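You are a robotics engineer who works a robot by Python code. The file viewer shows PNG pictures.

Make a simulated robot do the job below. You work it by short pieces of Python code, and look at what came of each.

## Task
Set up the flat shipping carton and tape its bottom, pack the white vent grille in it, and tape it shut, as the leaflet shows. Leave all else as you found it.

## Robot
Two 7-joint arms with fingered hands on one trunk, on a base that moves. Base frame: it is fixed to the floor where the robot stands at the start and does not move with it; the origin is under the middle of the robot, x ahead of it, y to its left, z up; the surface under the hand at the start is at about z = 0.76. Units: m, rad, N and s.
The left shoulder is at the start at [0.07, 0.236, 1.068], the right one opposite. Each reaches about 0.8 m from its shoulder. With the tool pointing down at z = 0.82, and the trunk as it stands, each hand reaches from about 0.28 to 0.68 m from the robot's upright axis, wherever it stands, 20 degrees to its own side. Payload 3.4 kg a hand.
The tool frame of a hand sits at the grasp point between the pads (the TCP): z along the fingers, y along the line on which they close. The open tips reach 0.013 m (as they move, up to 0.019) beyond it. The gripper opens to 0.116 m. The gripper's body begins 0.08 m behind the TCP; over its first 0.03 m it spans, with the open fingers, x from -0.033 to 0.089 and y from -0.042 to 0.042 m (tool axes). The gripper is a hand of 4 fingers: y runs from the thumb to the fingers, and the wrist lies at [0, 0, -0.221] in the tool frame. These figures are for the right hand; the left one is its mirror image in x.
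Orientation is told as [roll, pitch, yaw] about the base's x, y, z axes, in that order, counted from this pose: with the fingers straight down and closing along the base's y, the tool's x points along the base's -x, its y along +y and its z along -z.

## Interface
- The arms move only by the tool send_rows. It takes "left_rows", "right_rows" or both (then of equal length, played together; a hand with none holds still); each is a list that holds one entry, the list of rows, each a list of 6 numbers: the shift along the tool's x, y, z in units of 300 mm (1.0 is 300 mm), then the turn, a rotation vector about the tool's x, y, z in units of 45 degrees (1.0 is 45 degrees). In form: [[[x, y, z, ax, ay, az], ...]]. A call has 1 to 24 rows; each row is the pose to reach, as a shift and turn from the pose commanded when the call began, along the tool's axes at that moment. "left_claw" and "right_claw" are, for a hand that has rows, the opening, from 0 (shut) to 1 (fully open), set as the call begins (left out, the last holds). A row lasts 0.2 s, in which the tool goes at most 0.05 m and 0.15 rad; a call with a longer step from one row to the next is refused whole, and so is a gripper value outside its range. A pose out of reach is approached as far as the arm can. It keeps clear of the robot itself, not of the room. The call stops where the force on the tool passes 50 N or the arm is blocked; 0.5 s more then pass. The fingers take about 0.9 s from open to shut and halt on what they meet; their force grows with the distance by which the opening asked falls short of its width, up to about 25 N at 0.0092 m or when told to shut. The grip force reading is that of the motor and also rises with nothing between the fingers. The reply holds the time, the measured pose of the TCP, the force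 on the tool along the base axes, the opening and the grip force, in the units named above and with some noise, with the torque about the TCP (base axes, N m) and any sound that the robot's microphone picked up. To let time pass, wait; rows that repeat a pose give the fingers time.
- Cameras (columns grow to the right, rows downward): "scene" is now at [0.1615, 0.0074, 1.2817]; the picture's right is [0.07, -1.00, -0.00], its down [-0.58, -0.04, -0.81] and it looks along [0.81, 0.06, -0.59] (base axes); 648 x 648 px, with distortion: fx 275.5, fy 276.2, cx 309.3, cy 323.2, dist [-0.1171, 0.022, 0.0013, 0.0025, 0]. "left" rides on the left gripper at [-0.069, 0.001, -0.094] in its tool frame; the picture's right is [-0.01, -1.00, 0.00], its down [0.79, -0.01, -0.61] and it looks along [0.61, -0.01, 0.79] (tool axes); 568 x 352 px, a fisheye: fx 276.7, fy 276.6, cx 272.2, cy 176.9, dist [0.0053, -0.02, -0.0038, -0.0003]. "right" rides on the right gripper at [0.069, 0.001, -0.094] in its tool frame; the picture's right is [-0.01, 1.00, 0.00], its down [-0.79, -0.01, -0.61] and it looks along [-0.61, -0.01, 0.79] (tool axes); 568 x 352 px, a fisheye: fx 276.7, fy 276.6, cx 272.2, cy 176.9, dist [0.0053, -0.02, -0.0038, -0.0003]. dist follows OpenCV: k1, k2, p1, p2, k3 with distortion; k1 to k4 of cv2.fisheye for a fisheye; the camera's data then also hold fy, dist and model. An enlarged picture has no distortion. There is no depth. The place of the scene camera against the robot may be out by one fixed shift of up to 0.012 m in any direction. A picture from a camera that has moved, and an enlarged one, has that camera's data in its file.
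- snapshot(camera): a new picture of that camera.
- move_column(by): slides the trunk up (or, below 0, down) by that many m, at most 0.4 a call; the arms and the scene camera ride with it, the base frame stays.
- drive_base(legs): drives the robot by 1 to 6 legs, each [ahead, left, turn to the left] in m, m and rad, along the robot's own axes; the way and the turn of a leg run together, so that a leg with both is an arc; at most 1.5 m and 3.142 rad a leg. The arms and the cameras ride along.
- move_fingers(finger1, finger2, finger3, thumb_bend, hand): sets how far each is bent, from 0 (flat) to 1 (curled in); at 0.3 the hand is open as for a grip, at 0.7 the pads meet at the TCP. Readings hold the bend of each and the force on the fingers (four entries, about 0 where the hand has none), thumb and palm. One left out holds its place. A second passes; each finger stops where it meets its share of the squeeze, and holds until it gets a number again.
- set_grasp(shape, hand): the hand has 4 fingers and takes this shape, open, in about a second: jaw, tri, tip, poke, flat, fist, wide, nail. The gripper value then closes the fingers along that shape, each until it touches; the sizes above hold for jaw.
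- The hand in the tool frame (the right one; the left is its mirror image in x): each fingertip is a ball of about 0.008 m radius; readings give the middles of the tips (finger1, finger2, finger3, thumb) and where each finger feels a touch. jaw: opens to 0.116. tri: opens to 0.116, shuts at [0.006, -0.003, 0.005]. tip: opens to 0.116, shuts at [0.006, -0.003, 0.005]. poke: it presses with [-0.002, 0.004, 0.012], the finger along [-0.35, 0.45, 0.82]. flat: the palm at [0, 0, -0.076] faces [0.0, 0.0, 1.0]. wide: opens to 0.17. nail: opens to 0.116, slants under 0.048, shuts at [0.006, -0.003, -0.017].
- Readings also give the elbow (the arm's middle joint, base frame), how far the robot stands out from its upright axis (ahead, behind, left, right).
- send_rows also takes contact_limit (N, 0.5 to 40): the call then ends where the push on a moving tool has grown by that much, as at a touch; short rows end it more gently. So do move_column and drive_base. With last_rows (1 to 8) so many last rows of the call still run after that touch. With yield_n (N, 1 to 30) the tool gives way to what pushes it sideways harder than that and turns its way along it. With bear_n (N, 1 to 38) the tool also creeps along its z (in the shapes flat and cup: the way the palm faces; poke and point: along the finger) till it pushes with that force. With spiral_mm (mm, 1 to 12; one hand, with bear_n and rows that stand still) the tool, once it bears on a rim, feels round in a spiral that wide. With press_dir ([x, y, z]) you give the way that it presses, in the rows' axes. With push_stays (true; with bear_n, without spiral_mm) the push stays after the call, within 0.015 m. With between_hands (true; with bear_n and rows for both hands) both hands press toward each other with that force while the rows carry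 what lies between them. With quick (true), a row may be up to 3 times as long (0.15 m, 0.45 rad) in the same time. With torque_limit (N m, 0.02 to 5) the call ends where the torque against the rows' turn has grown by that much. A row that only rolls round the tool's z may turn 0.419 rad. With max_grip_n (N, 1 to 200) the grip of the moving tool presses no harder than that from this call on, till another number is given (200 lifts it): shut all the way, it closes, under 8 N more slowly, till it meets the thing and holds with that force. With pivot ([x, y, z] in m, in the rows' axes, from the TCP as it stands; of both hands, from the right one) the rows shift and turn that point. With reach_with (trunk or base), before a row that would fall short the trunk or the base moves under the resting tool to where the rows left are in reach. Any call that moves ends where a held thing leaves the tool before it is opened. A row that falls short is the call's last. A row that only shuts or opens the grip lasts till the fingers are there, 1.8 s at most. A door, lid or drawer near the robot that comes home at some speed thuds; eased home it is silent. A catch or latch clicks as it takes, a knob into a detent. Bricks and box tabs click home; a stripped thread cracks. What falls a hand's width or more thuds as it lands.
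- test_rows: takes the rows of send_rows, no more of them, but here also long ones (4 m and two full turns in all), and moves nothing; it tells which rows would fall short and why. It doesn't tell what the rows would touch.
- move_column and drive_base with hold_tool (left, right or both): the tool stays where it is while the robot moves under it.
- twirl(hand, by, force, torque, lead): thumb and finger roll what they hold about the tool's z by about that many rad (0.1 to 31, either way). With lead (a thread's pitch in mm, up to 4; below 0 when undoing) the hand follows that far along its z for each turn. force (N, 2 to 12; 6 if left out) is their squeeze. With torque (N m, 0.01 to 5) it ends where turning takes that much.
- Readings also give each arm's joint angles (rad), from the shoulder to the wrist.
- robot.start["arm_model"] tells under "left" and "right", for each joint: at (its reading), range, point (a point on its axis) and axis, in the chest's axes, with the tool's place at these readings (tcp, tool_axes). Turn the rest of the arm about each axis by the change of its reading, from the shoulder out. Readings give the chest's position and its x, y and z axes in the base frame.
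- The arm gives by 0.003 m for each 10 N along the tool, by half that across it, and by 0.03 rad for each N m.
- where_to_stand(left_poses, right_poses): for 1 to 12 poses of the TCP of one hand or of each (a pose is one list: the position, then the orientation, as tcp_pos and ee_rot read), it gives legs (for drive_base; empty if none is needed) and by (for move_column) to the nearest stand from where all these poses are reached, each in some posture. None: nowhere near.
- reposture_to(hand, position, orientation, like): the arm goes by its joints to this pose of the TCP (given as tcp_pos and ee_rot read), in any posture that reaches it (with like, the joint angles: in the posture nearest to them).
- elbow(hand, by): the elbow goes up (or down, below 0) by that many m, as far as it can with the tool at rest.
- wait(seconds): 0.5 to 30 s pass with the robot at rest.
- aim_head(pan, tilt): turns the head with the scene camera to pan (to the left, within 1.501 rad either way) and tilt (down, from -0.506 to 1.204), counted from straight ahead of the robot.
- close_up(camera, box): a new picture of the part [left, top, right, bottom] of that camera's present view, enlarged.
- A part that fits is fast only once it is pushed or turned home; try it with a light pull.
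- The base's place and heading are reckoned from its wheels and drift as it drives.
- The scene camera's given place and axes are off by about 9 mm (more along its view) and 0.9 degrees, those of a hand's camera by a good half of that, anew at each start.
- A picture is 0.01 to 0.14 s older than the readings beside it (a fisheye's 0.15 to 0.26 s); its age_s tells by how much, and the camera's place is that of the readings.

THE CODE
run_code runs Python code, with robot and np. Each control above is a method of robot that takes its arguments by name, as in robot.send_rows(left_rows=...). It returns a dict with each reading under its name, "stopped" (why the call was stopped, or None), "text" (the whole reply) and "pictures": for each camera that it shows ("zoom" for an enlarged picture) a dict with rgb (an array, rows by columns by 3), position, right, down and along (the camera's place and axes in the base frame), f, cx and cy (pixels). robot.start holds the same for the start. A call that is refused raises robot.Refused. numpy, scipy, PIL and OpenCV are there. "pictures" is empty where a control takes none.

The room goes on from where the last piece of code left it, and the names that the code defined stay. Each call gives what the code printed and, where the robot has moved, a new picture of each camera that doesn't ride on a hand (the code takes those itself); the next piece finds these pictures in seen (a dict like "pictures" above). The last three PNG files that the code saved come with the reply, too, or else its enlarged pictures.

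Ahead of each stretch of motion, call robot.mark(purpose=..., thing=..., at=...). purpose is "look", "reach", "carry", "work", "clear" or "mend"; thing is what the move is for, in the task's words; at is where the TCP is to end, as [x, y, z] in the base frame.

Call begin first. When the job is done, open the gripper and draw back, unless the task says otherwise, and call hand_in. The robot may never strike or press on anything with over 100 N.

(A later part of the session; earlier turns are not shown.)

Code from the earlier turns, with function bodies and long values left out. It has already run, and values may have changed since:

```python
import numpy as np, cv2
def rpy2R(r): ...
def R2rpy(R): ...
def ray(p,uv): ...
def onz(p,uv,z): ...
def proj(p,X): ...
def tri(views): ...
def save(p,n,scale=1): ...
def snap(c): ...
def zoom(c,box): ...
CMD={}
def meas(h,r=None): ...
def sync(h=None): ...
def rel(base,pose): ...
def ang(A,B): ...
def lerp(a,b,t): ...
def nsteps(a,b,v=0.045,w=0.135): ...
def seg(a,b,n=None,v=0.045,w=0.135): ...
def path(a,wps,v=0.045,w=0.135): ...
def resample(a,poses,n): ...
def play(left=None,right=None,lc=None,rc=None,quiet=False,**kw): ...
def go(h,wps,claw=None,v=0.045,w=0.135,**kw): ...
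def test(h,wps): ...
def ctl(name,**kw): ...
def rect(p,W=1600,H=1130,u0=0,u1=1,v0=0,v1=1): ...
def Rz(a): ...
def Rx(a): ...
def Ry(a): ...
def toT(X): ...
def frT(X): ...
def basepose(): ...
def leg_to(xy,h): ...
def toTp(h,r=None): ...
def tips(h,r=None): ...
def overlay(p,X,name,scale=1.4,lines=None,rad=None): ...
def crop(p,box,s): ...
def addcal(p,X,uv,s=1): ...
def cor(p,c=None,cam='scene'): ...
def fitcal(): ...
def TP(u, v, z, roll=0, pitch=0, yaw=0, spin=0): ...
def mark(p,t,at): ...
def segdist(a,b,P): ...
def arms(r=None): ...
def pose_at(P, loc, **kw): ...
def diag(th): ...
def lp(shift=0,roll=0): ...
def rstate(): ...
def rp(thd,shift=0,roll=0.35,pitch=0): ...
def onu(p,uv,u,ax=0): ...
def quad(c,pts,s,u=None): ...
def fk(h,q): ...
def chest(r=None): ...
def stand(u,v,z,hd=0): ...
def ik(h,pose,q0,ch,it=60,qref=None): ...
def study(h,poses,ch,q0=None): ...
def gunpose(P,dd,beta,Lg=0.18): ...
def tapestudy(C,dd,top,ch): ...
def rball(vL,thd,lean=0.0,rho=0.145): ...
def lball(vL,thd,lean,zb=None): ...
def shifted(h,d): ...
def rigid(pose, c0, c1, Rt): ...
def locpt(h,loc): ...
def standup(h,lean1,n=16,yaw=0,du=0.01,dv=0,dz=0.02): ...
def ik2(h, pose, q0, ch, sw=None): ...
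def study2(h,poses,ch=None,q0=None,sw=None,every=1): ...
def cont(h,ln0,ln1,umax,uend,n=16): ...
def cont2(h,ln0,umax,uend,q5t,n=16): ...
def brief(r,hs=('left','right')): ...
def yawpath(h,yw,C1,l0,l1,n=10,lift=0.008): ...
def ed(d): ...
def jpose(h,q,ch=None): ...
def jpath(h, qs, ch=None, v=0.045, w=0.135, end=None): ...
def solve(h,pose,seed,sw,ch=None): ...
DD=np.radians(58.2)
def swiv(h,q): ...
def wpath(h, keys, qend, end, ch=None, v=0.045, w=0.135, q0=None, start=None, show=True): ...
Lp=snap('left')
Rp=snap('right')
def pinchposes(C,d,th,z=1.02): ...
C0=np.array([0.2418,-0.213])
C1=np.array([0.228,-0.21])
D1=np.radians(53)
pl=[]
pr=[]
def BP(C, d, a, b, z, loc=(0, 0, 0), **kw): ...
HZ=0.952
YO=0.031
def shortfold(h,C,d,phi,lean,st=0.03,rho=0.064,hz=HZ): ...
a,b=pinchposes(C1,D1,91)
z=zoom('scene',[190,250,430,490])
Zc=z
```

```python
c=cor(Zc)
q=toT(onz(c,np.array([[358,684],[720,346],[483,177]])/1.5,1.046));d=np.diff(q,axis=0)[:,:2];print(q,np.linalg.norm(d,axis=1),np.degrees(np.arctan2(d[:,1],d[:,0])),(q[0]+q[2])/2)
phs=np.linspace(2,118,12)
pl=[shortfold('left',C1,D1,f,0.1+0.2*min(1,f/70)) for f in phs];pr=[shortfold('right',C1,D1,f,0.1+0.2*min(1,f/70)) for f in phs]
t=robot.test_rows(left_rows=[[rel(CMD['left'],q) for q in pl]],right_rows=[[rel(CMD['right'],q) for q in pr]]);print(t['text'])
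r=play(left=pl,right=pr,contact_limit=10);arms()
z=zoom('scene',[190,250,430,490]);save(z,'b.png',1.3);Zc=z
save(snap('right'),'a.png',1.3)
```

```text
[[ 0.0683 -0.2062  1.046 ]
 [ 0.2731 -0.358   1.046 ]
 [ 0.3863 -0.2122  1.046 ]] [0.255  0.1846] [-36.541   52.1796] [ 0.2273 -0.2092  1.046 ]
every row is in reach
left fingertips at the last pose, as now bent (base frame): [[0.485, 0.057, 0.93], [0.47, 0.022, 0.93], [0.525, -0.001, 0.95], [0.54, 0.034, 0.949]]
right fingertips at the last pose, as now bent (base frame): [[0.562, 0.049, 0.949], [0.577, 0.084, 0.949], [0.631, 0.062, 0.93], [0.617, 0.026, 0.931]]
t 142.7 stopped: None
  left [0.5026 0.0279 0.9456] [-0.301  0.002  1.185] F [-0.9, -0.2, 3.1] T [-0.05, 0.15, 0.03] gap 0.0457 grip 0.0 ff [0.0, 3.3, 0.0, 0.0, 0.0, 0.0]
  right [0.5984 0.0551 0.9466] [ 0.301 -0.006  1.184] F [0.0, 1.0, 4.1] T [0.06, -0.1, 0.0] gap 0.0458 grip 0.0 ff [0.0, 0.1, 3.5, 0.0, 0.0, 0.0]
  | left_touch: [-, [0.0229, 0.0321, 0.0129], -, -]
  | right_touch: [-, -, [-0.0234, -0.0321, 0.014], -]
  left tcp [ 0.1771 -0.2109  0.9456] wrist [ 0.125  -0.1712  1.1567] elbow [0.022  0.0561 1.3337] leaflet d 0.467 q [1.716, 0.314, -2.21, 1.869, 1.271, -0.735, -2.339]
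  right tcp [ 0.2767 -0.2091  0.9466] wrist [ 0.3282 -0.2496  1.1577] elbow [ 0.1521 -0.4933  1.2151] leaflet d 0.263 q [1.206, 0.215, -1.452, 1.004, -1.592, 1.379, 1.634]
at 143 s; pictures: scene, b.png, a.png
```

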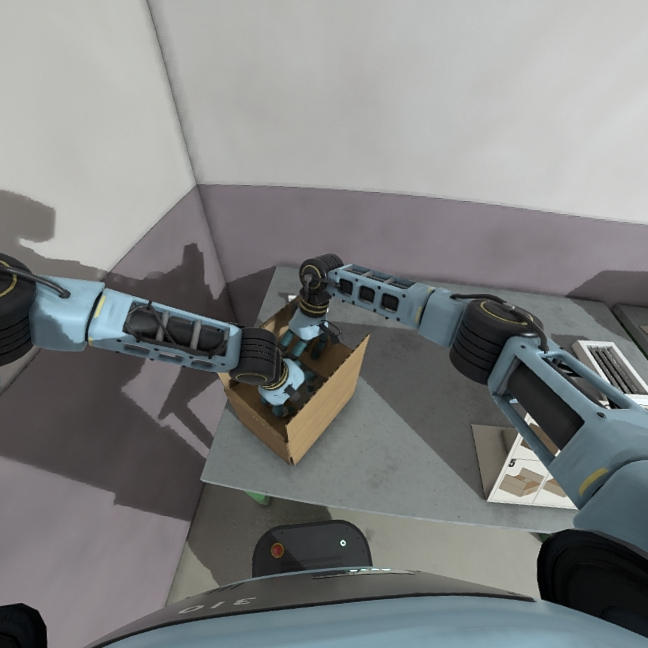

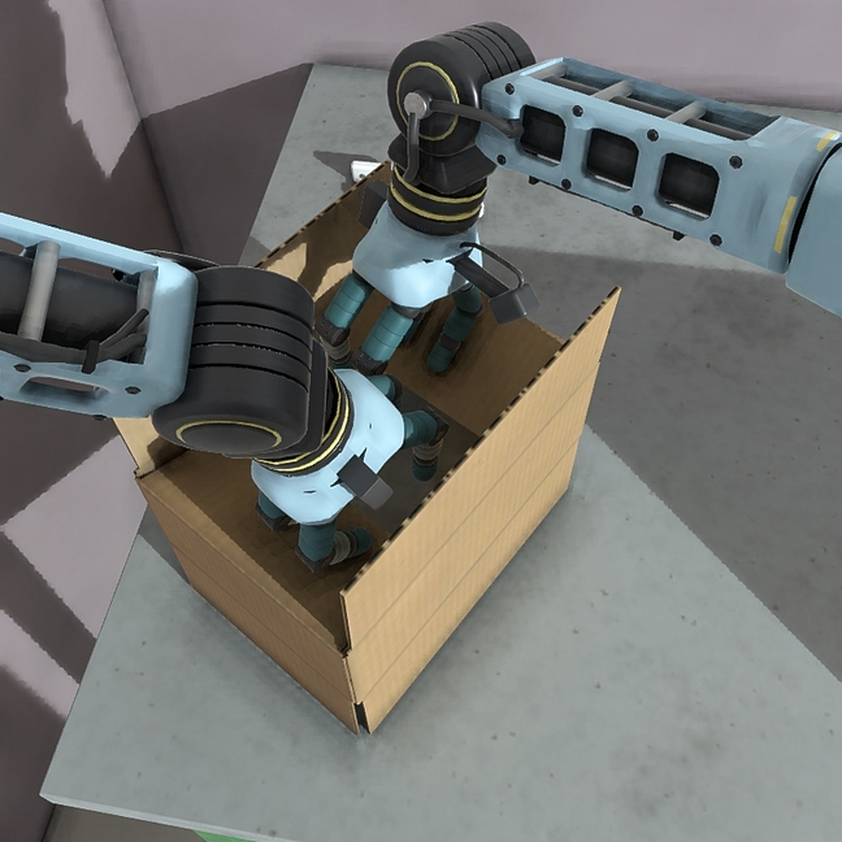

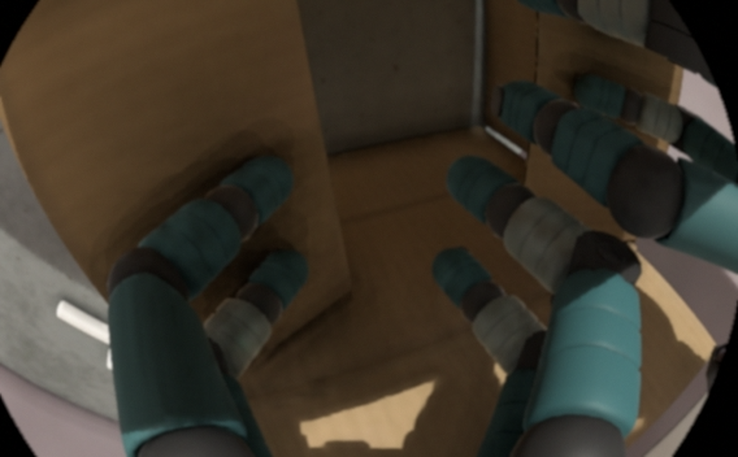

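```python
def longfold(h,C,d,phi,lean,b,rho=0.066,hz=HZ,yaw=0):
    s=1 if h=='left' else -1;f=np.radians(phi)
    a=s*(0.0895-(rho*np.sin(f)-0.011*np.cos(f)));z=hz+0.002+rho*np.cos(f)+0.0125*np.sin(f)
    return BP(C,d,a,b,z,[s*0.019,0,0.004],pitch=s*lean)
mark('clear','short flaps',BP(C1,D1,-0.1,-0.05,1.085)[0])
pl=path(CMD['left'],[BP(C1,D1,-0.025,0.065,1.02,roll=-0.2),BP(C1,D1,-0.01,0.075,1.085,roll=-0.1),BP(C1,D1,0.125,0.065,1.085,pitch=0.15)])
pr=path(CMD['right'],[BP(C1,D1,0.025,-0.065,1.02,roll=0.2),BP(C1,D1,0.01,-0.075,1.085,roll=0.1),BP(C1,D1,-0.125,-0.03,1.085,pitch=-0.15)])
r=play(left=pl,right=pr);arms()
z=zoom('scene',[190,250,430,490]);save(z,'b.png',1.4);Zc=z
save(snap('left'),'a.png',1.3)
```

```text
OFF left [-0.0209 -0.043   0.0001] 0.063815889900557
OFF right [ 0.0222  0.0269 -0.0011] 0.04721049148634389
t 145.1 stopped: None
  left [0.5176 0.1391 1.0851] [-0.037  0.098  1.184] F [0.6, -0.2, -0.2] T [-0.01, 0.01, 0.05] gap 0.0465 grip 0.0 ff [0.0, 0.0, 0.1, 0.1, 0.0, 0.1]
  right [ 0.5544 -0.0584  1.0839] [ 0.029 -0.113  1.186] F [0.0, -0.7, -0.8] T [0.0, -0.05, 0.03] gap 0.046 grip 0.0 ff [0.0, 0.0, 0.1, 0.0, 0.0, 0.0]
  ! left hand out of reach, approached as far as the arm can: row 7 (row 7: joint 7 at its end (1 is at the shoulder); short by 0.015 m and 0.017 rad)
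  left tcp [ 0.2201 -0.1072  1.0851] wrist [ 0.2266 -0.0851  1.3049] elbow [-0.0127  0.1096  1.3249] leaflet d 0.573 q [1.669, 0.562, -1.691, 1.606, 1.74, -1.449, -3.007]
  right tcp [ 0.2051 -0.3076  1.0839] wrist [ 0.1952 -0.3313  1.3034] elbow [ 0.1445 -0.632   1.2759] leaflet d 0.254 q [1.424, 0.744, -1.412, 2.026, -1.681, 1.562, 2.159]
at 145 s; pictures: scene, b.png, a.png
```

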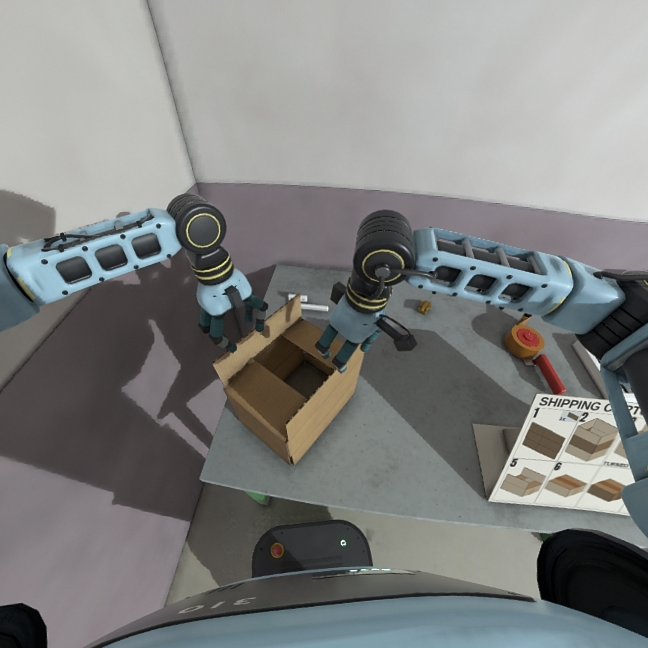

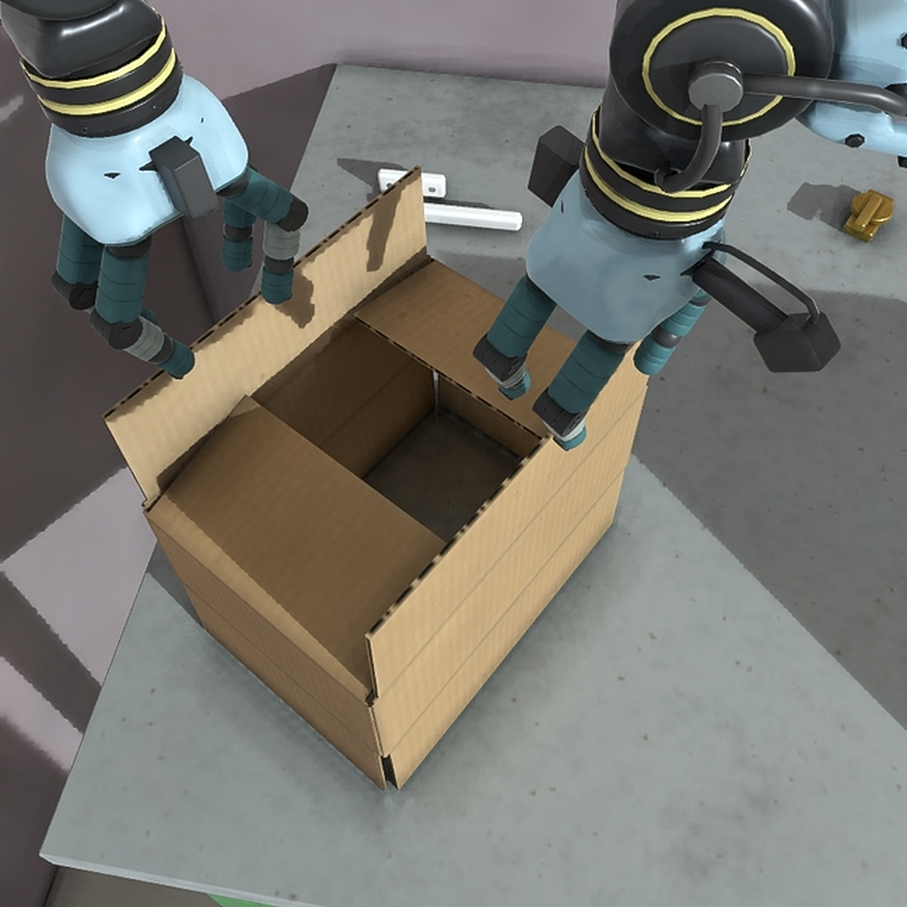

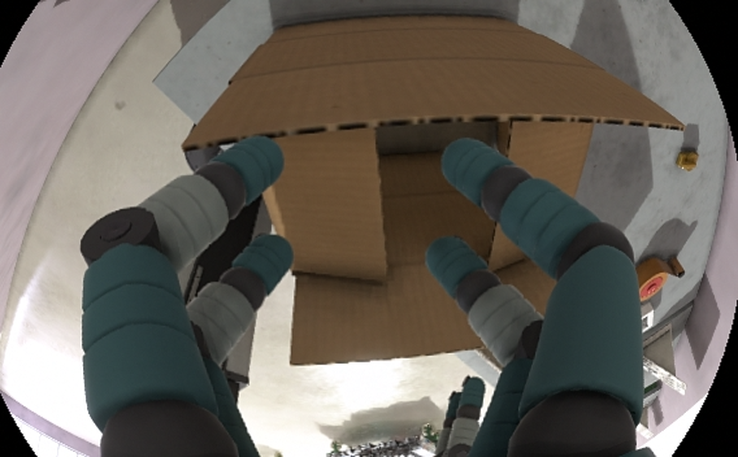

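```python
def longfold(h,C,d,phi,rho=0.062,hz=HZ,b=0.0,dz=0):
    s=1 if h=='left' else -1;f=np.radians(phi)
    a=s*(0.0895-(rho*np.sin(f)-0.011*np.cos(f)));z=hz+0.002+rho*np.cos(f)+0.0125*np.sin(f)+dz
    if h=='left': return BP(C,d,a,b,z,[0.019,0.010,0.005],roll=-0.5)
    return BP(C,d,a,b,z,[-0.019,0,0.004],pitch=-0.25)
pl=path(CMD['left'],[longfold('left',C1,D1,-14,dz=0.06),longfold('left',C1,D1,-10)],v=0.035)
pr=path(CMD['right'],[longfold('right',C1,D1,-14,dz=0.06),longfold('right',C1,D1,-10)],v=0.035)
phs=np.linspace(0,90,10)
fl=[longfold('left',C1,D1,f) for f in phs];fr=[longfold('right',C1,D1,f) for f in phs]
t=robot.test_rows(left_rows=[[rel(CMD['left'],q) for q in resample(CMD['left'],pl,8)+fl]],right_rows=[[rel(CMD['right'],q) for q in resample(CMD['right'],pr,8)+fr]]);print(t['text'])
study2('left',pl+fl,every=3)
```

```text
left hand would fall short: row 1, 2, 3, 4, 5, 6, 7, 8, 9 (row 1: joint 7 at its end (1 is at the shoulder); short by 0.006 m and 0.035 rad; another posture of the arm reaches the last pose; with reach_with the robot looks for a place from which the rows are in reach)
left fingertips at the last pose, as now bent (base frame): [[0.558, 0.109, 0.956], [0.543, 0.074, 0.956], [0.593, 0.053, 0.987], [0.608, 0.088, 0.986]]
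right fingertips at the last pose, as now bent (base frame): [[0.5, -0.006, 0.957], [0.513, 0.028, 0.966], [0.572, 0.004, 0.966], [0.557, -0.03, 0.957]]
l 2 tcp [ 0.29  -0.107  1.082] err 0.000 sw 1.68 q [ 1.63  0.61 -1.71  1.57  1.62 -1.08 -3.08] el [-0.02  0.12  1.32] wr [ 0.23 -0.05  1.29] dL 0.582
l 5 tcp [ 0.311 -0.11   1.022] err 0.000 sw 1.68 q [ 1.5   0.6  -1.75  1.53  1.49 -0.85 -3.09] el [-0.02  0.12  1.28] wr [ 0.23 -0.05  1.22] dL 0.581
l 8 tcp [ 0.292 -0.136  1.026] err 0.000 sw 1.68 q [ 1.51  0.6  -1.76  1.64  1.41 -0.86 -2.95] el [-0.02  0.12  1.29] wr [ 0.21 -0.07  1.22] dL 0.551
l 11 tcp [ 0.274 -0.159  1.013] err 0.000 sw 1.68 q [ 1.5   0.59 -1.78  1.71  1.32 -0.85 -2.82] el [-0.02  0.12  1.28] wr [ 0.19 -0.1   1.21] dL 0.525
l 14 tcp [ 0.263 -0.174  0.986] err 0.000 sw 1.68 q [ 1.45  0.56 -1.81  1.72  1.22 -0.82 -2.73] el [-0.01  0.11  1.27] wr [ 0.18 -0.11  1.18] dL 0.510
l 15 tcp [ 0.261 -0.177  0.976] err 0.000 sw 1.68 q [ 1.43  0.55 -1.82  1.71  1.19 -0.8  -2.72] el [-0.01  0.11  1.26] wr [ 0.18 -0.11  1.17] dL 0.509
at 145 s; pictures: scene
```

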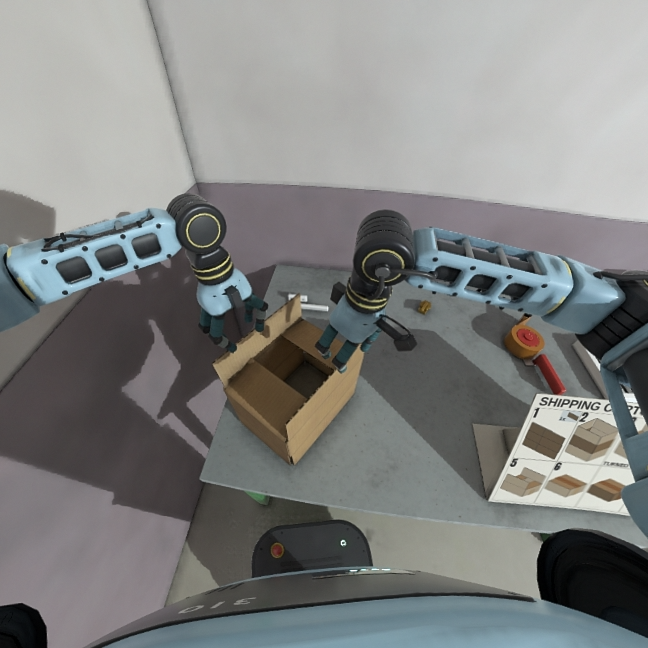

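```python
def longfold(h,C,d,phi,rho=0.062,hz=HZ,b=0.0,dz=0):
    s=1 if h=='left' else -1;f=np.radians(phi);k=np.clip(phi/90,0,1)
    a=s*(0.0895-(rho*np.sin(f)-0.011*np.cos(f)));z=hz+0.002+rho*np.cos(f)+0.0125*np.sin(f)+dz
    if h=='left': return BP(C,d,a,b,z,[0.019,0.010,0.005],roll=-0.45,spin=0.35,pitch=-0.2*k)
    return BP(C,d,a,b,z,[-0.019,0,0.004],pitch=-0.25-0.2*k)
pl=path(CMD['left'],[longfold('left',C1,D1,-14,dz=0.065),longfold('left',C1,D1,-10)],v=0.035)
pr=path(CMD['right'],[longfold('right',C1,D1,-14,dz=0.06),longfold('right',C1,D1,-10)],v=0.035)
phs=np.linspace(0,90,10)
fl=[longfold('left',C1,D1,f) for f in phs];fr=[longfold('right',C1,D1,f) for f in phs]
t=robot.test_rows(left_rows=[[rel(CMD['left'],q) for q in resample(CMD['left'],pl,8)+fl]],right_rows=[[rel(CMD['right'],q) for q in resample(CMD['right'],pr,8)+fr]]);print(t['text'])
if 'every row' in t['text']:
    mark('reach','long flaps',pr[-1][0])
    r=play(left=pl,right=pr,lc=0.04)
    mark('work','long flaps',fr[-1][0])
    r=play(left=fl,right=fr,contact_limit=14);arms()
    z=zoom('scene',[190,250,430,490]);save(z,'b.png',1.4);Zc=z
    save(snap('right'),'a.png',1.3)
```

```text
every row is in reach
left fingertips at the last pose, as now bent (base frame): [[0.545, 0.106, 0.958], [0.541, 0.068, 0.956], [0.596, 0.063, 0.987], [0.599, 0.101, 0.987]]
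right fingertips at the last pose, as now bent (base frame): [[0.501, -0.004, 0.95], [0.514, 0.028, 0.966], [0.572, 0.004, 0.966], [0.558, -0.027, 0.95]]
t 146.8 stopped: None
  left [0.5999 0.1633 1.0199] [-0.424  0.146  1.502] F [1.0, 1.4, 0.3] T [-0.04, 0.01, -0.04] gap 0.0043 grip 0.0 ff [0.0, 0.5, 0.0, 0.0, 0.0, 0.1]
  right [ 0.5021 -0.0796  1.0129] [-0.004 -0.25   1.185] F [0.0, 0.0, -1.0] T [0.0, 0.02, 0.0] gap 0.046 grip 0.1 ff [0.1, 0.0, 0.0, 0.0, 0.0, 0.0]
  | left_touch: [-, [0.0281, 0.0416, -0.0357], -, -]
t 148.5 stopped: stopped in row 3 (right hand): the force on the tool changed by as much as was asked; the commanded pose now lies on the row's line, as far along as the tool got
  left [0.595  0.1496 1.0247] [-0.433  0.131  1.49 ] F [2.3, 3.6, -1.0] T [-0.05, -0.04, -0.13] gap 0.0044 grip 0.0 ff [0.0, 4.1, 0.0, 0.0, 0.0, 0.0]
  right [ 0.5093 -0.0656  1.0158] [-0.009 -0.266  1.198] F [-1.8, -3.4, -1.6] T [-0.05, -0.02, 0.14] gap 0.0468 grip 0.1 ff [0.0, 4.0, 0.1, 0.0, 0.0, 0.0]
  | left_touch: [-, [0.0261, 0.0252, -0.0119], -, -]
  | right_touch: [-, [-0.0227, 0.0352, 0.013], -, -]
  left tcp [ 0.2976 -0.1169  1.0247] wrist [ 0.2189 -0.0613  1.2236] elbow [-0.0221  0.1215  1.279 ] leaflet d 0.571 q [1.473, 0.618, -1.691, 1.602, 1.412, -0.948, -2.674]
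  right tcp [ 0.1596 -0.303   1.0158] wrist [ 0.1237 -0.3487  1.229 ] elbow [ 0.1301 -0.6518  1.2423] leaflet d 0.221 q [1.244, 0.817, -1.531, 2.269, -2.063, 1.377, 2.351]
at 149 s; pictures: scene, b.png, a.png
```

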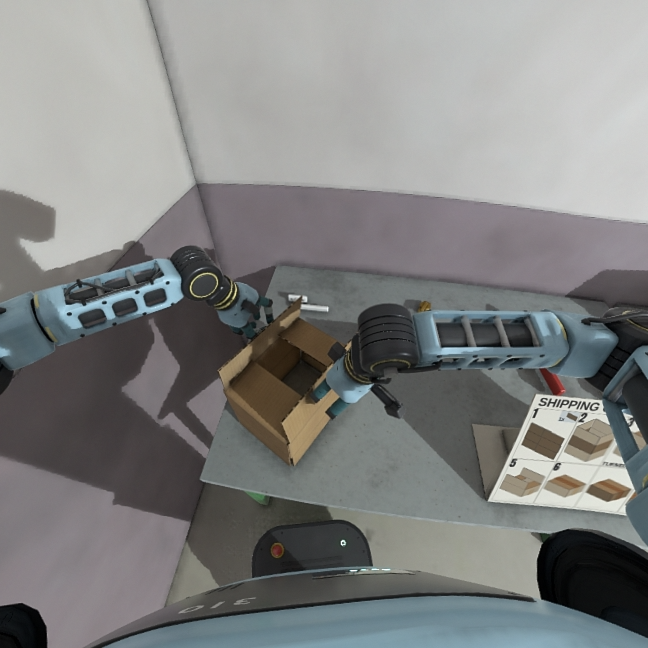

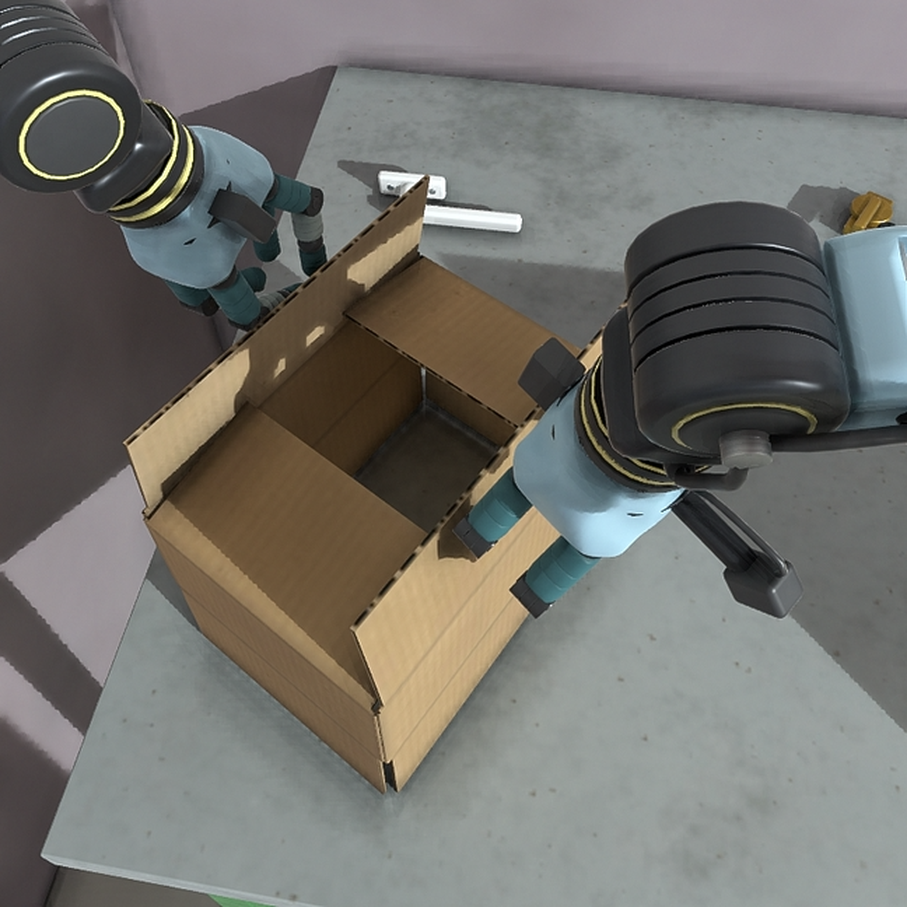

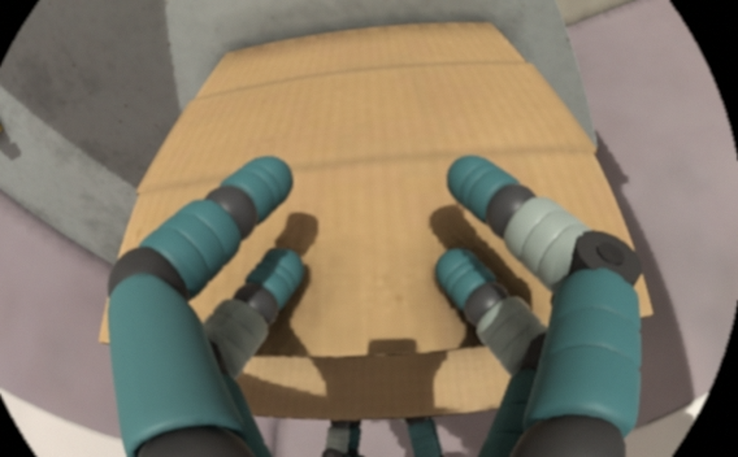

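```python
phs=np.linspace(20,88,9)
fl=[longfold('left',C1,D1,f) for f in phs];fr=[longfold('right',C1,D1,f) for f in phs]
r=play(left=fl,right=fr,contact_limit=22);arms()
z=zoom('scene',[190,250,430,490]);save(z,'b.png',1.4);Zc=z
save(snap('right'),'a.png',1.3)
```

```text
t 149.8 stopped: stopped in row 1 (right hand): the force on the tool changed by as much as was asked; the commanded pose now lies on the row's line, as far along as the tool got
  left [0.5936 0.1499 1.0246] [-0.434  0.124  1.488] F [2.0, 3.8, 0.2] T [-0.09, 0.01, -0.17] gap 0.0044 grip 0.0 ff [0.0, 5.5, 0.0, 0.1, 0.1, 0.0]
  right [ 0.508  -0.0641  1.0173] [-0.003 -0.27   1.202] F [-2.2, -5.3, 0.6] T [0.0, 0.03, 0.2] gap 0.0462 grip 0.1 ff [0.0, 5.3, 0.0, 0.0, 0.1, 0.0]
  | left_touch: [-, [0.0263, 0.0264, -0.0127], -, -]
  | right_touch: [-, [-0.0233, 0.034, 0.0131], -, -]
  left tcp [ 0.2963 -0.1163  1.0246] wrist [ 0.2171 -0.0618  1.2236] elbow [-0.021   0.1201  1.2798] leaflet d 0.571 q [1.473, 0.616, -1.691, 1.602, 1.403, -0.951, -2.674]
  right tcp [ 0.1588 -0.3012  1.0173] wrist [ 0.1236 -0.3485  1.2303] elbow [ 0.1325 -0.6542  1.2397] leaflet d 0.218 q [1.239, 0.819, -1.524, 2.267, -2.063, 1.372, 2.342]
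at 150 s; pictures: scene, b.png, a.png
```

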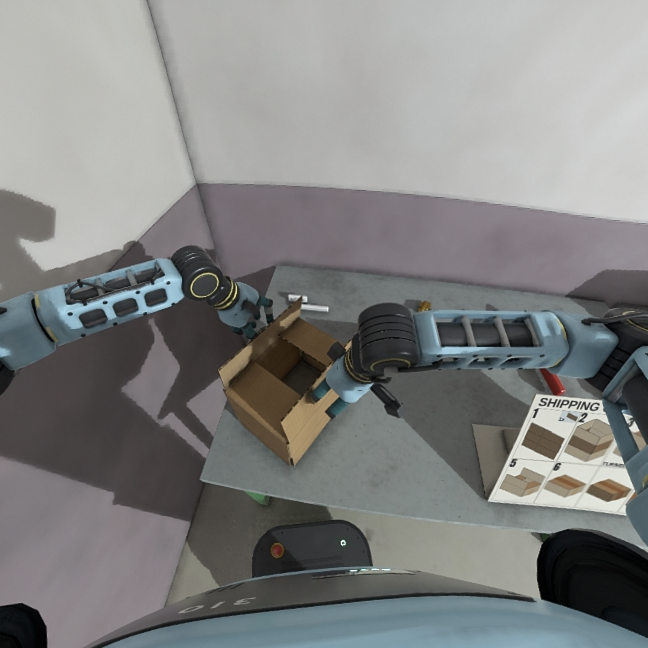

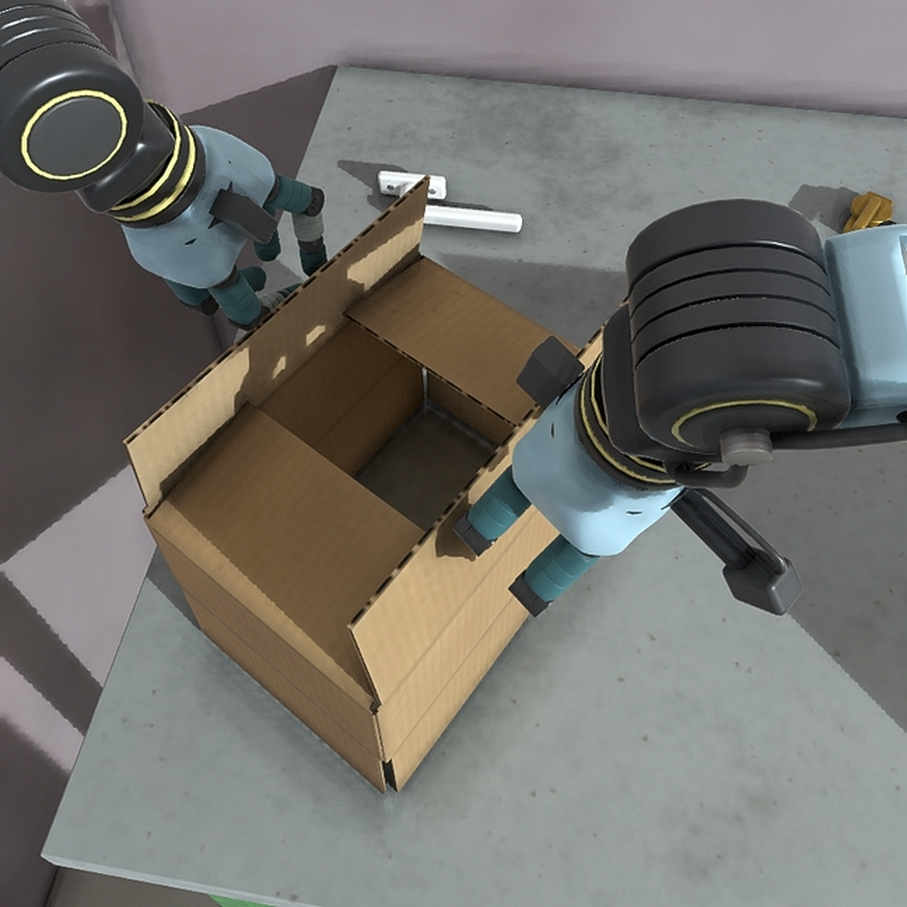

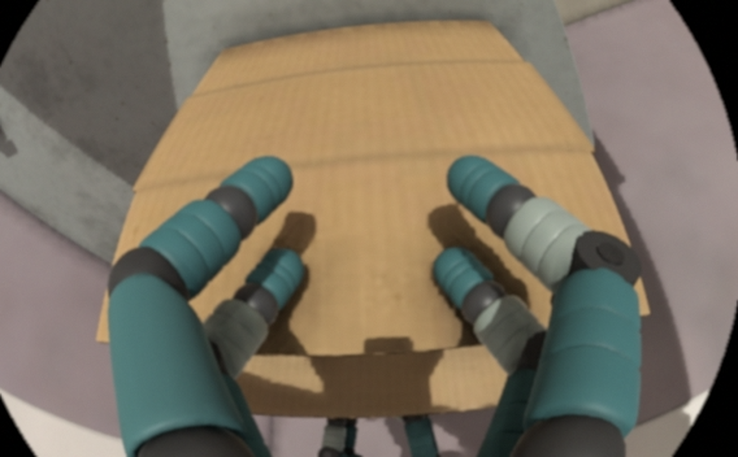

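```python
def sf(h,phi,dz=0,C=None,d=None,hz=HZ,lean=0.18):
    p=shortfold(h,C1 if C is None else C,D1 if d is None else d,phi,lean,st=0.027,rho=0.064,hz=hz);return p[0]+[0,0,dz],p[1]
pl=path(CMD['left'],[longfold('left',C1,D1,-8,dz=0.02),longfold('left',C1,D1,-5,dz=0.065),BP(C1,D1,0.04,0.04,1.085,roll=-0.3,spin=0.2),sf('left',70,0.085),sf('left',70)],v=0.04)
pr=path(CMD['right'],[longfold('right',C1,D1,-8,dz=0.02),longfold('right',C1,D1,-5,dz=0.06),BP(C1,D1,-0.04,-0.04,1.085,roll=0.1),sf('right',70,0.085),sf('right',70)],v=0.04)
phs=np.linspace(82,142,7)
fl=[sf('left',f) for f in phs];fr=[sf('right',f) for f in phs]
n=max(len(pl),len(pr))
t=robot.test_rows(left_rows=[[rel(CMD['left'],q) for q in resample(CMD['left'],pl,n)+fl]],right_rows=[[rel(CMD['right'],q) for q in resample(CMD['right'],pr,n)+fr]]);print(t['text'],n)
if 'every row' in t['text']:
    mark('mend','short flaps',fr[-1][0])
    r=play(left=pl,right=pr,lc=0.4)
    r=play(left=fl,right=fr,contact_limit=14);arms()
    z=zoom('scene',[190,250,430,490]);save(z,'b.png',1.2);Zc=z
    save(snap('right'),'a.png',1.3)
```

```text
every row is in reach
left fingertips at the last pose, as now bent (base frame): [[0.495, 0.055, 0.91], [0.48, 0.019, 0.91], [0.499, 0.012, 0.914], [0.514, 0.047, 0.914]]
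right fingertips at the last pose, as now bent (base frame): [[0.577, 0.041, 0.919], [0.592, 0.076, 0.919], [0.648, 0.052, 0.908], [0.633, 0.017, 0.908]] 11
t 152.0 stopped: stopped in row 9 (right hand): the force on the tool passed its limit at 62 N (the readings are from after the stop) (hand on the other arm); the commanded pose is now the measured one
  left [0.523  0.0801 1.0825] [-0.255  0.04   1.361] F [1.1, 4.7, 0.3] T [-0.27, -0.01, 0.19] gap 0.0462 grip 0.1 ff [0.0, 0.0, 0.0, 0.0, 0.1, 0.0]
  right [0.5828 0.0073 1.0831] [0.141 0.005 1.202] F [0.2, -5.2, -1.8] T [0.12, -0.07, 0.15] gap 0.0463 grip 0.0 ff [0.0, 0.0, 0.0, 0.0, 0.1, 0.0]
  | left_touch: [-, -, [0.0262, -0.049, -0.0404], -]
  | right_touch: [-, [-0.0268, 0.0482, -0.0452], -, -]
Traceback (most recent call last):
  File "code71", line 13, in <module>
    r=play(left=fl,right=fr,contact_limit=14);arms()
  File "code4", line 56, in play
    r=robot.send_rows(**a);ST['last']=r
Refused: row 1 steps farther than a row can; nothing moved
at 152 s; hardest force stop 62 N; pictures: scene
```

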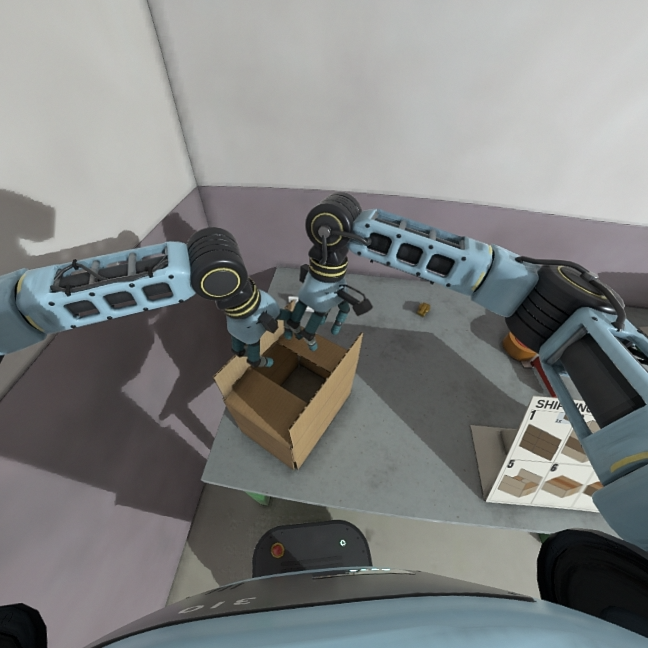

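```python
def spheres(h,pose,gap):
    yt=gap/2+0.008;yk=0.04+0.17*gap;S=[];m=1 if h=='right' else -1
    for x in (-0.019,0.019):
        for s in (-1,1):
            S+=[[x,s*yt,0.005,0.0095],[x,s*(yt+yk)/2,-0.018,0.0095],[x,s*yk,-0.04,0.0125],[x,s*(yk+0.03)/2,-0.06,0.012],[x*0.7,s*0.025,-0.095,0.021]]
    S+=[[0,0,-0.125,0.036],[0,0,-0.165,0.036],[0,0,-0.221,0.058],[m*0.075,0,-0.097,0.02],[m*0.05,0,-0.105,0.012],[-m*0.04,0,-0.11,0.016]]
    S=np.array(S);return pose[0]+S[:,:3]@pose[1].T,S[:,3]
def hh(pl,pr,gl=0.046,gr=0.046):
    n=max(len(pl),len(pr));pl=resample(CMD['left'],pl,2*n);pr=resample(CMD['right'],pr,2*n);o=[]
    for a,b in zip(pl,pr):
        A,ra=spheres('left',a,gl);B,rb=spheres('right',b,gr)
        o.append((np.linalg.norm(A[:,None]-B[None],axis=2)-ra[:,None]-rb[None]).min())
    return np.round(o,3)
print('now',hh([CMD['left']],[CMD['right']]))
def boxc(h,C=None,d=None):
    C=C1 if C is None else C;e,t=ed(D1 if d is None else d);p=toT(meas(h)[0])-[C[0],C[1],0];return np.array([p@e,p@t,p[2]])
print(boxc('left'),boxc('right'),basepose())
z=zoom('scene',[190,250,430,490]);save(z,'b.png',1.4);Zc=z
pl=path(CMD['left'],[BP(C1,D1,0.03,0.075,1.083,roll=-0.22,spin=0.15),BP(C1,D1,-0.027,0.07,1.075,roll=-0.18),sf('left',70,0.04),sf('left',70)],v=0.04)
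pr=path(CMD['right'],[BP(C1,D1,-0.02,-0.075,1.083,roll=0.16),BP(C1,D1,0.027,-0.07,1.075,roll=0.18),sf('right',70,0.04),sf('right',70)],v=0.04)
print(hh(pl+fl,pr+fr),len(pl),len(pr))
```

```text
now [-0.008 -0.008]
[0.0247 0.0409 1.0825] [-0.0202 -0.0419  1.0831] [ 0.1325 -0.1784  0.508 ]
[ 0.015  0.047  0.042  0.039  0.04   0.037  0.024  0.011 -0.    -0.008 -0.008 -0.008 -0.009 -0.008 -0.007 -0.006 -0.006 -0.005 -0.006 -0.007 -0.008 -0.009
 -0.009 -0.007 -0.002  0.003] 6 6
at 152 s; pictures: b.png
```

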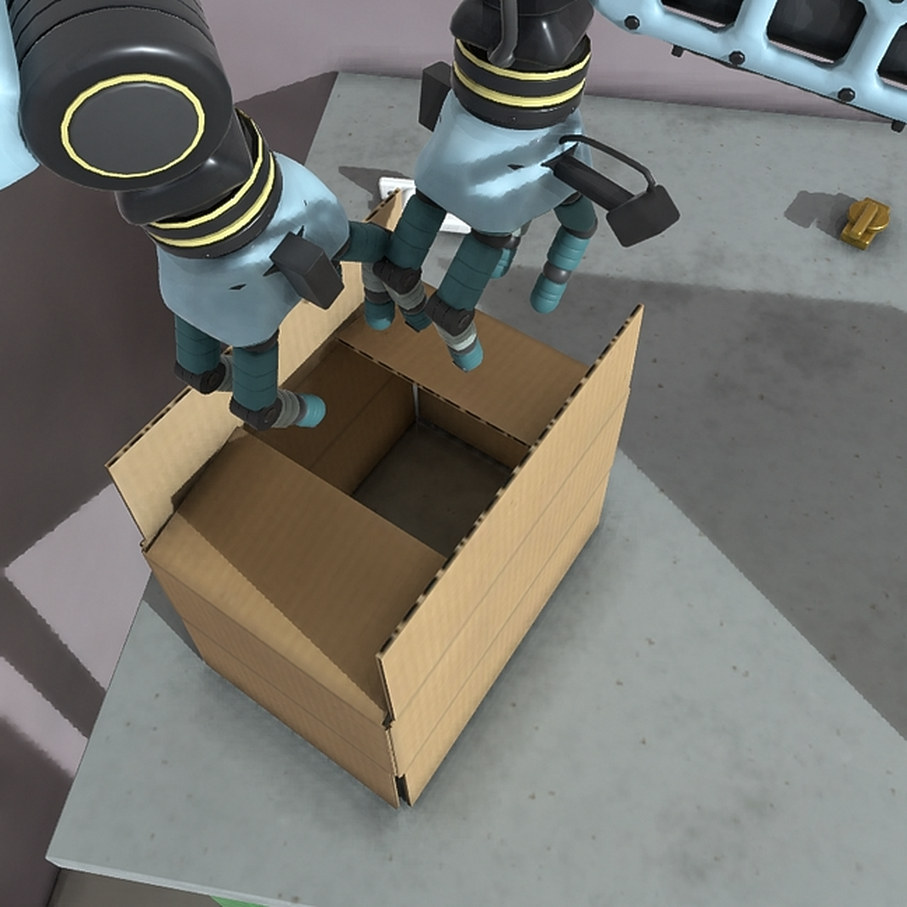

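```python
c=cor(Zc)
print('bottom',toT(onz(c,np.array([[406,808],[600,524],[204,660]])/1.4,0.761)))
q=toT(onz(c,np.array([[143,548],[389,724],[631,388]])/1.4,0.952));d=np.diff(q,axis=0)[:,:2];print(q,np.linalg.norm(d,axis=1),np.degrees(np.arctan2(d[:,1],d[:,0])),(q[0]+q[2])/2)
q2=toT(onz(c,np.array([[381,657],[641,305],[108,466],[398,191]])/1.4,1.046));print(q2,q2.mean(0))
```

```text
bottom [[ 0.0627 -0.2264  0.761 ]
 [ 0.2898 -0.346   0.761 ]
 [ 0.1381 -0.0597  0.761 ]]
[[ 0.1386 -0.0622  0.952 ]
 [ 0.0624 -0.2265  0.952 ]
 [ 0.2944 -0.3467  0.952 ]] [0.1811 0.2612] [-114.879   -27.3936] [ 0.2165 -0.2045  0.952 ]
[[ 0.0651 -0.2281  1.046 ]
 [ 0.2893 -0.3408  1.046 ]
 [ 0.1415 -0.0668  1.046 ]
 [ 0.3641 -0.1801  1.046 ]] [ 0.215  -0.2039  1.046 ]
at 152 s; pictures: none, as the robot has not moved
```

```python
C1=np.array([0.2155,-0.204]);D1=np.radians(64)
def sf(h,phi,dz=0,C=None,d=None,hz=HZ,lean=0.12,st=0.018):
    C=C1 if C is None else C;d=D1 if d is None else d
    s=1 if h=='left' else -1;f=np.radians(phi);rho=0.05+0.017*np.clip((phi-100)/42,0,1)
    b=s*(0.1288-(rho*np.sin(f)-0.0105*np.cos(f)));z=hz+rho*np.cos(f)+0.0105*np.sin(f)+dz
    return BP(C,d,-s*st,b,z,[0,s*0.018,0.004],roll=-s*lean)
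print(boxc('left'),boxc('right'))
pl=path(CMD['left'],[BP(C1,D1,0.04,0.068,1.083,roll=-0.22,spin=0.05),BP(C1,D1,-0.015,0.072,1.075,roll=-0.15),sf('left',70,0.045),sf('left',70,0.008)],v=0.04)
pr=path(CMD['right'],[BP(C1,D1,-0.035,-0.068,1.083,roll=0.16,spin=-0.1),BP(C1,D1,0.015,-0.072,1.075,roll=0.15),sf('right',70,0.045),sf('right',70,0.008)],v=0.04)
phs=np.linspace(78,142,8)
fl=[sf('left',f) for f in phs];fr=[sf('right',f) for f in phs]
cl=hh(pl+fl,pr+fr,0.02,0.02);print(cl,len(pl),len(pr))
t=robot.test_rows(left_rows=[[rel(CMD['left'],q) for q in pl+fl]],right_rows=[[rel(CMD['right'],q) for q in resample(CMD['right'],pr,len(pl))+fr]]);print(t['text'])
if 'every row' in t['text'] and cl[2:].min()>0.003:
    mark('mend','short flaps',fr[-1][0])
    r=play(left=pl,right=pr,lc=0.17,rc=0.17)
    if not r['stopped']:
        r=play(left=fl,right=fr,contact_limit=14);arms()
    z=zoom('scene',[190,250,430,490]);save(z,'b.png',1.2);Zc=z
    save(snap('right'),'a.png',1.3)
```

```text
[0.0321 0.0216 1.0825] [-0.0277 -0.0512  1.0831]
[0.01  0.029 0.036 0.045 0.044 0.044 0.046 0.046 0.043 0.04  0.038 0.038 0.037 0.033 0.03  0.027 0.024 0.022 0.021 0.019 0.017 0.015 0.013 0.011 0.011 0.011
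 0.013 0.014 0.018 0.022] 7 6
every row is in reach
left fingertips at the last pose, as now bent (base frame): [[0.448, 0.065, 0.902], [0.44, 0.028, 0.901], [0.501, 0.015, 0.909], [0.509, 0.052, 0.909]]
right fingertips at the last pose, as now bent (base frame): [[0.57, 0.037, 0.909], [0.579, 0.074, 0.909], [0.638, 0.061, 0.901], [0.63, 0.024, 0.901]]
t 154.6 stopped: None
  left [0.4689 0.0412 0.9913] [-0.12  -0.014  1.362] F [1.1, 0.9, 0.6] T [-0.02, -0.02, 0.03] gap 0.0196 grip 0.0 ff [0.0, 0.0, 0.0, 0.0, 0.0, 0.0]
  right [0.6109 0.049  0.9913] [0.119 0.004 1.357] F [-0.6, 0.5, -0.9] T [-0.01, 0.02, -0.03] gap 0.0205 grip 0.0 ff [0.0, 0.1, 0.0, 0.0, 0.0, 0.0]
t 158.5 stopped: None
  left [0.4735 0.0393 0.9145] [-0.119 -0.011  1.364] F [3.6, -2.7, 8.0] T [-0.04, 0.17, 0.1] gap 0.0198 grip 0.0 ff [2.9, 5.4, 0.1, 0.0, 0.1, 0.0]
  right [0.6017 0.0492 0.9127] [0.115 0.001 1.36 ] F [-3.1, 1.1, 7.4] T [0.0, -0.13, 0.01] gap 0.0182 grip 0.0 ff [0.0, 0.0, 4.6, 0.0, 3.0, 0.0]
  | left_touch: [[-0.0168, 0.0228, 0.0084], [0.0203, 0.0218, 0.0082], -, -]
  | right_touch: [-, -, [-0.0203, -0.0218, 0.0091], [0.0173, -0.024, 0.0095]]
  left tcp [ 0.1519 -0.1924  0.9145] wrist [ 0.1274 -0.1828  1.1339] elbow [0.0043 0.0743 1.2458] leaflet d 0.485 q [1.354, 0.407, -1.895, 1.794, 1.168, -1.147, -2.346]
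  right tcp [ 0.2783 -0.2157  0.9127] wrist [ 0.3011 -0.227   1.1322] elbow [ 0.1475 -0.4795  1.2102] leaflet d 0.270 q [1.187, 0.164, -1.532, 1.004, -1.763, 1.349, 1.559]
at 159 s; pictures: scene, b.png, a.png
```

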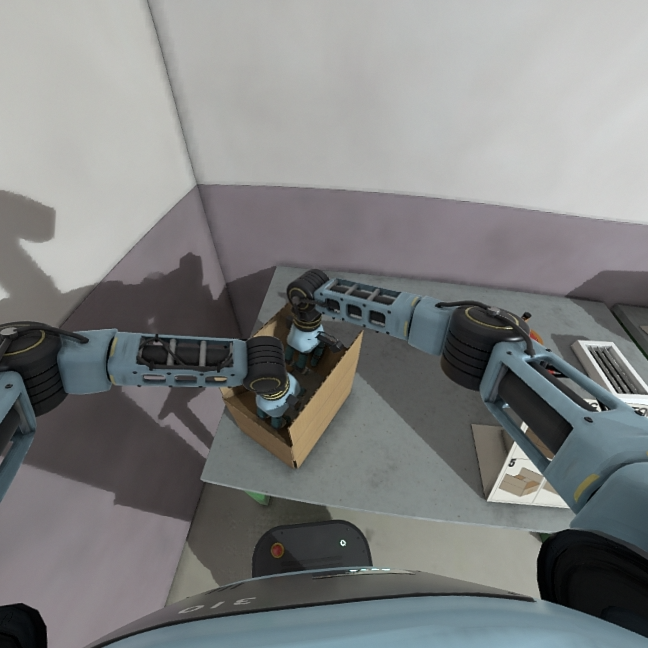

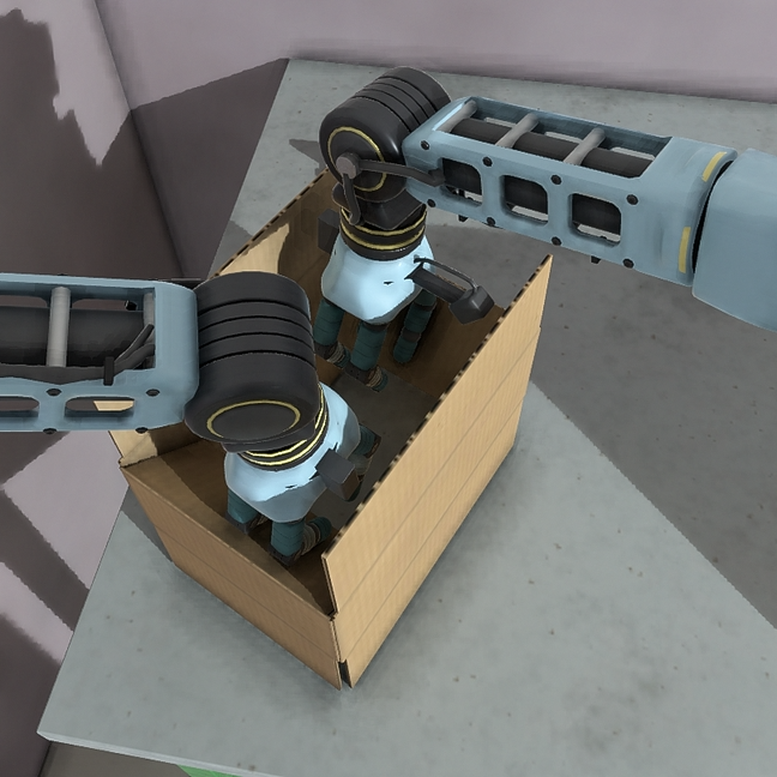

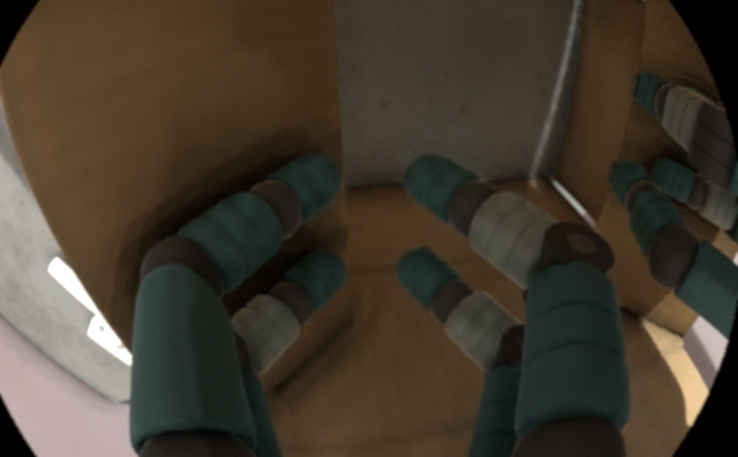

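```python
mark('clear','short flaps',BP(C1,D1,-0.03,-0.075,1.085)[0])
pl=path(CMD['left'],[sf('left',100,0.01),BP(C1,D1,-0.015,0.078,1.075,roll=-0.2,spin=0.05)],v=0.04)
pr=path(CMD['right'],[sf('right',100,0.01),BP(C1,D1,0.015,-0.078,1.075,roll=0.12)],v=0.04)
print(hh(pl,pr,0.02,0.02).min())
r=play(left=pl,right=pr)
z=zoom('scene',[190,260,410,480]);save(z,'b.png',1.4);Zc=z
Rp=snap('right');Lp=snap('left');save(Rp,'a.png',1.4);save(Lp,'c.png',1.4)
```

```text
0.019
t 160.1 stopped: None
  left [0.4579 0.0432 1.073 ] [-0.2   -0.006  1.41 ] F [0.7, 0.8, 0.5] T [0.0, -0.01, 0.0] gap 0.0197 grip 0.1 ff [0.1, 0.1, 0.1, 0.0, 0.0, 0.0]
  right [0.6201 0.0429 1.0735] [0.12  0.004 1.356] F [0.1, -0.3, -0.2] T [-0.02, -0.01, 0.0] gap 0.0193 grip 0.0 ff [0.0, 0.0, 0.0, 0.1, 0.0, 0.0]
at 160 s; pictures: scene, b.png, a.png, c.png
```

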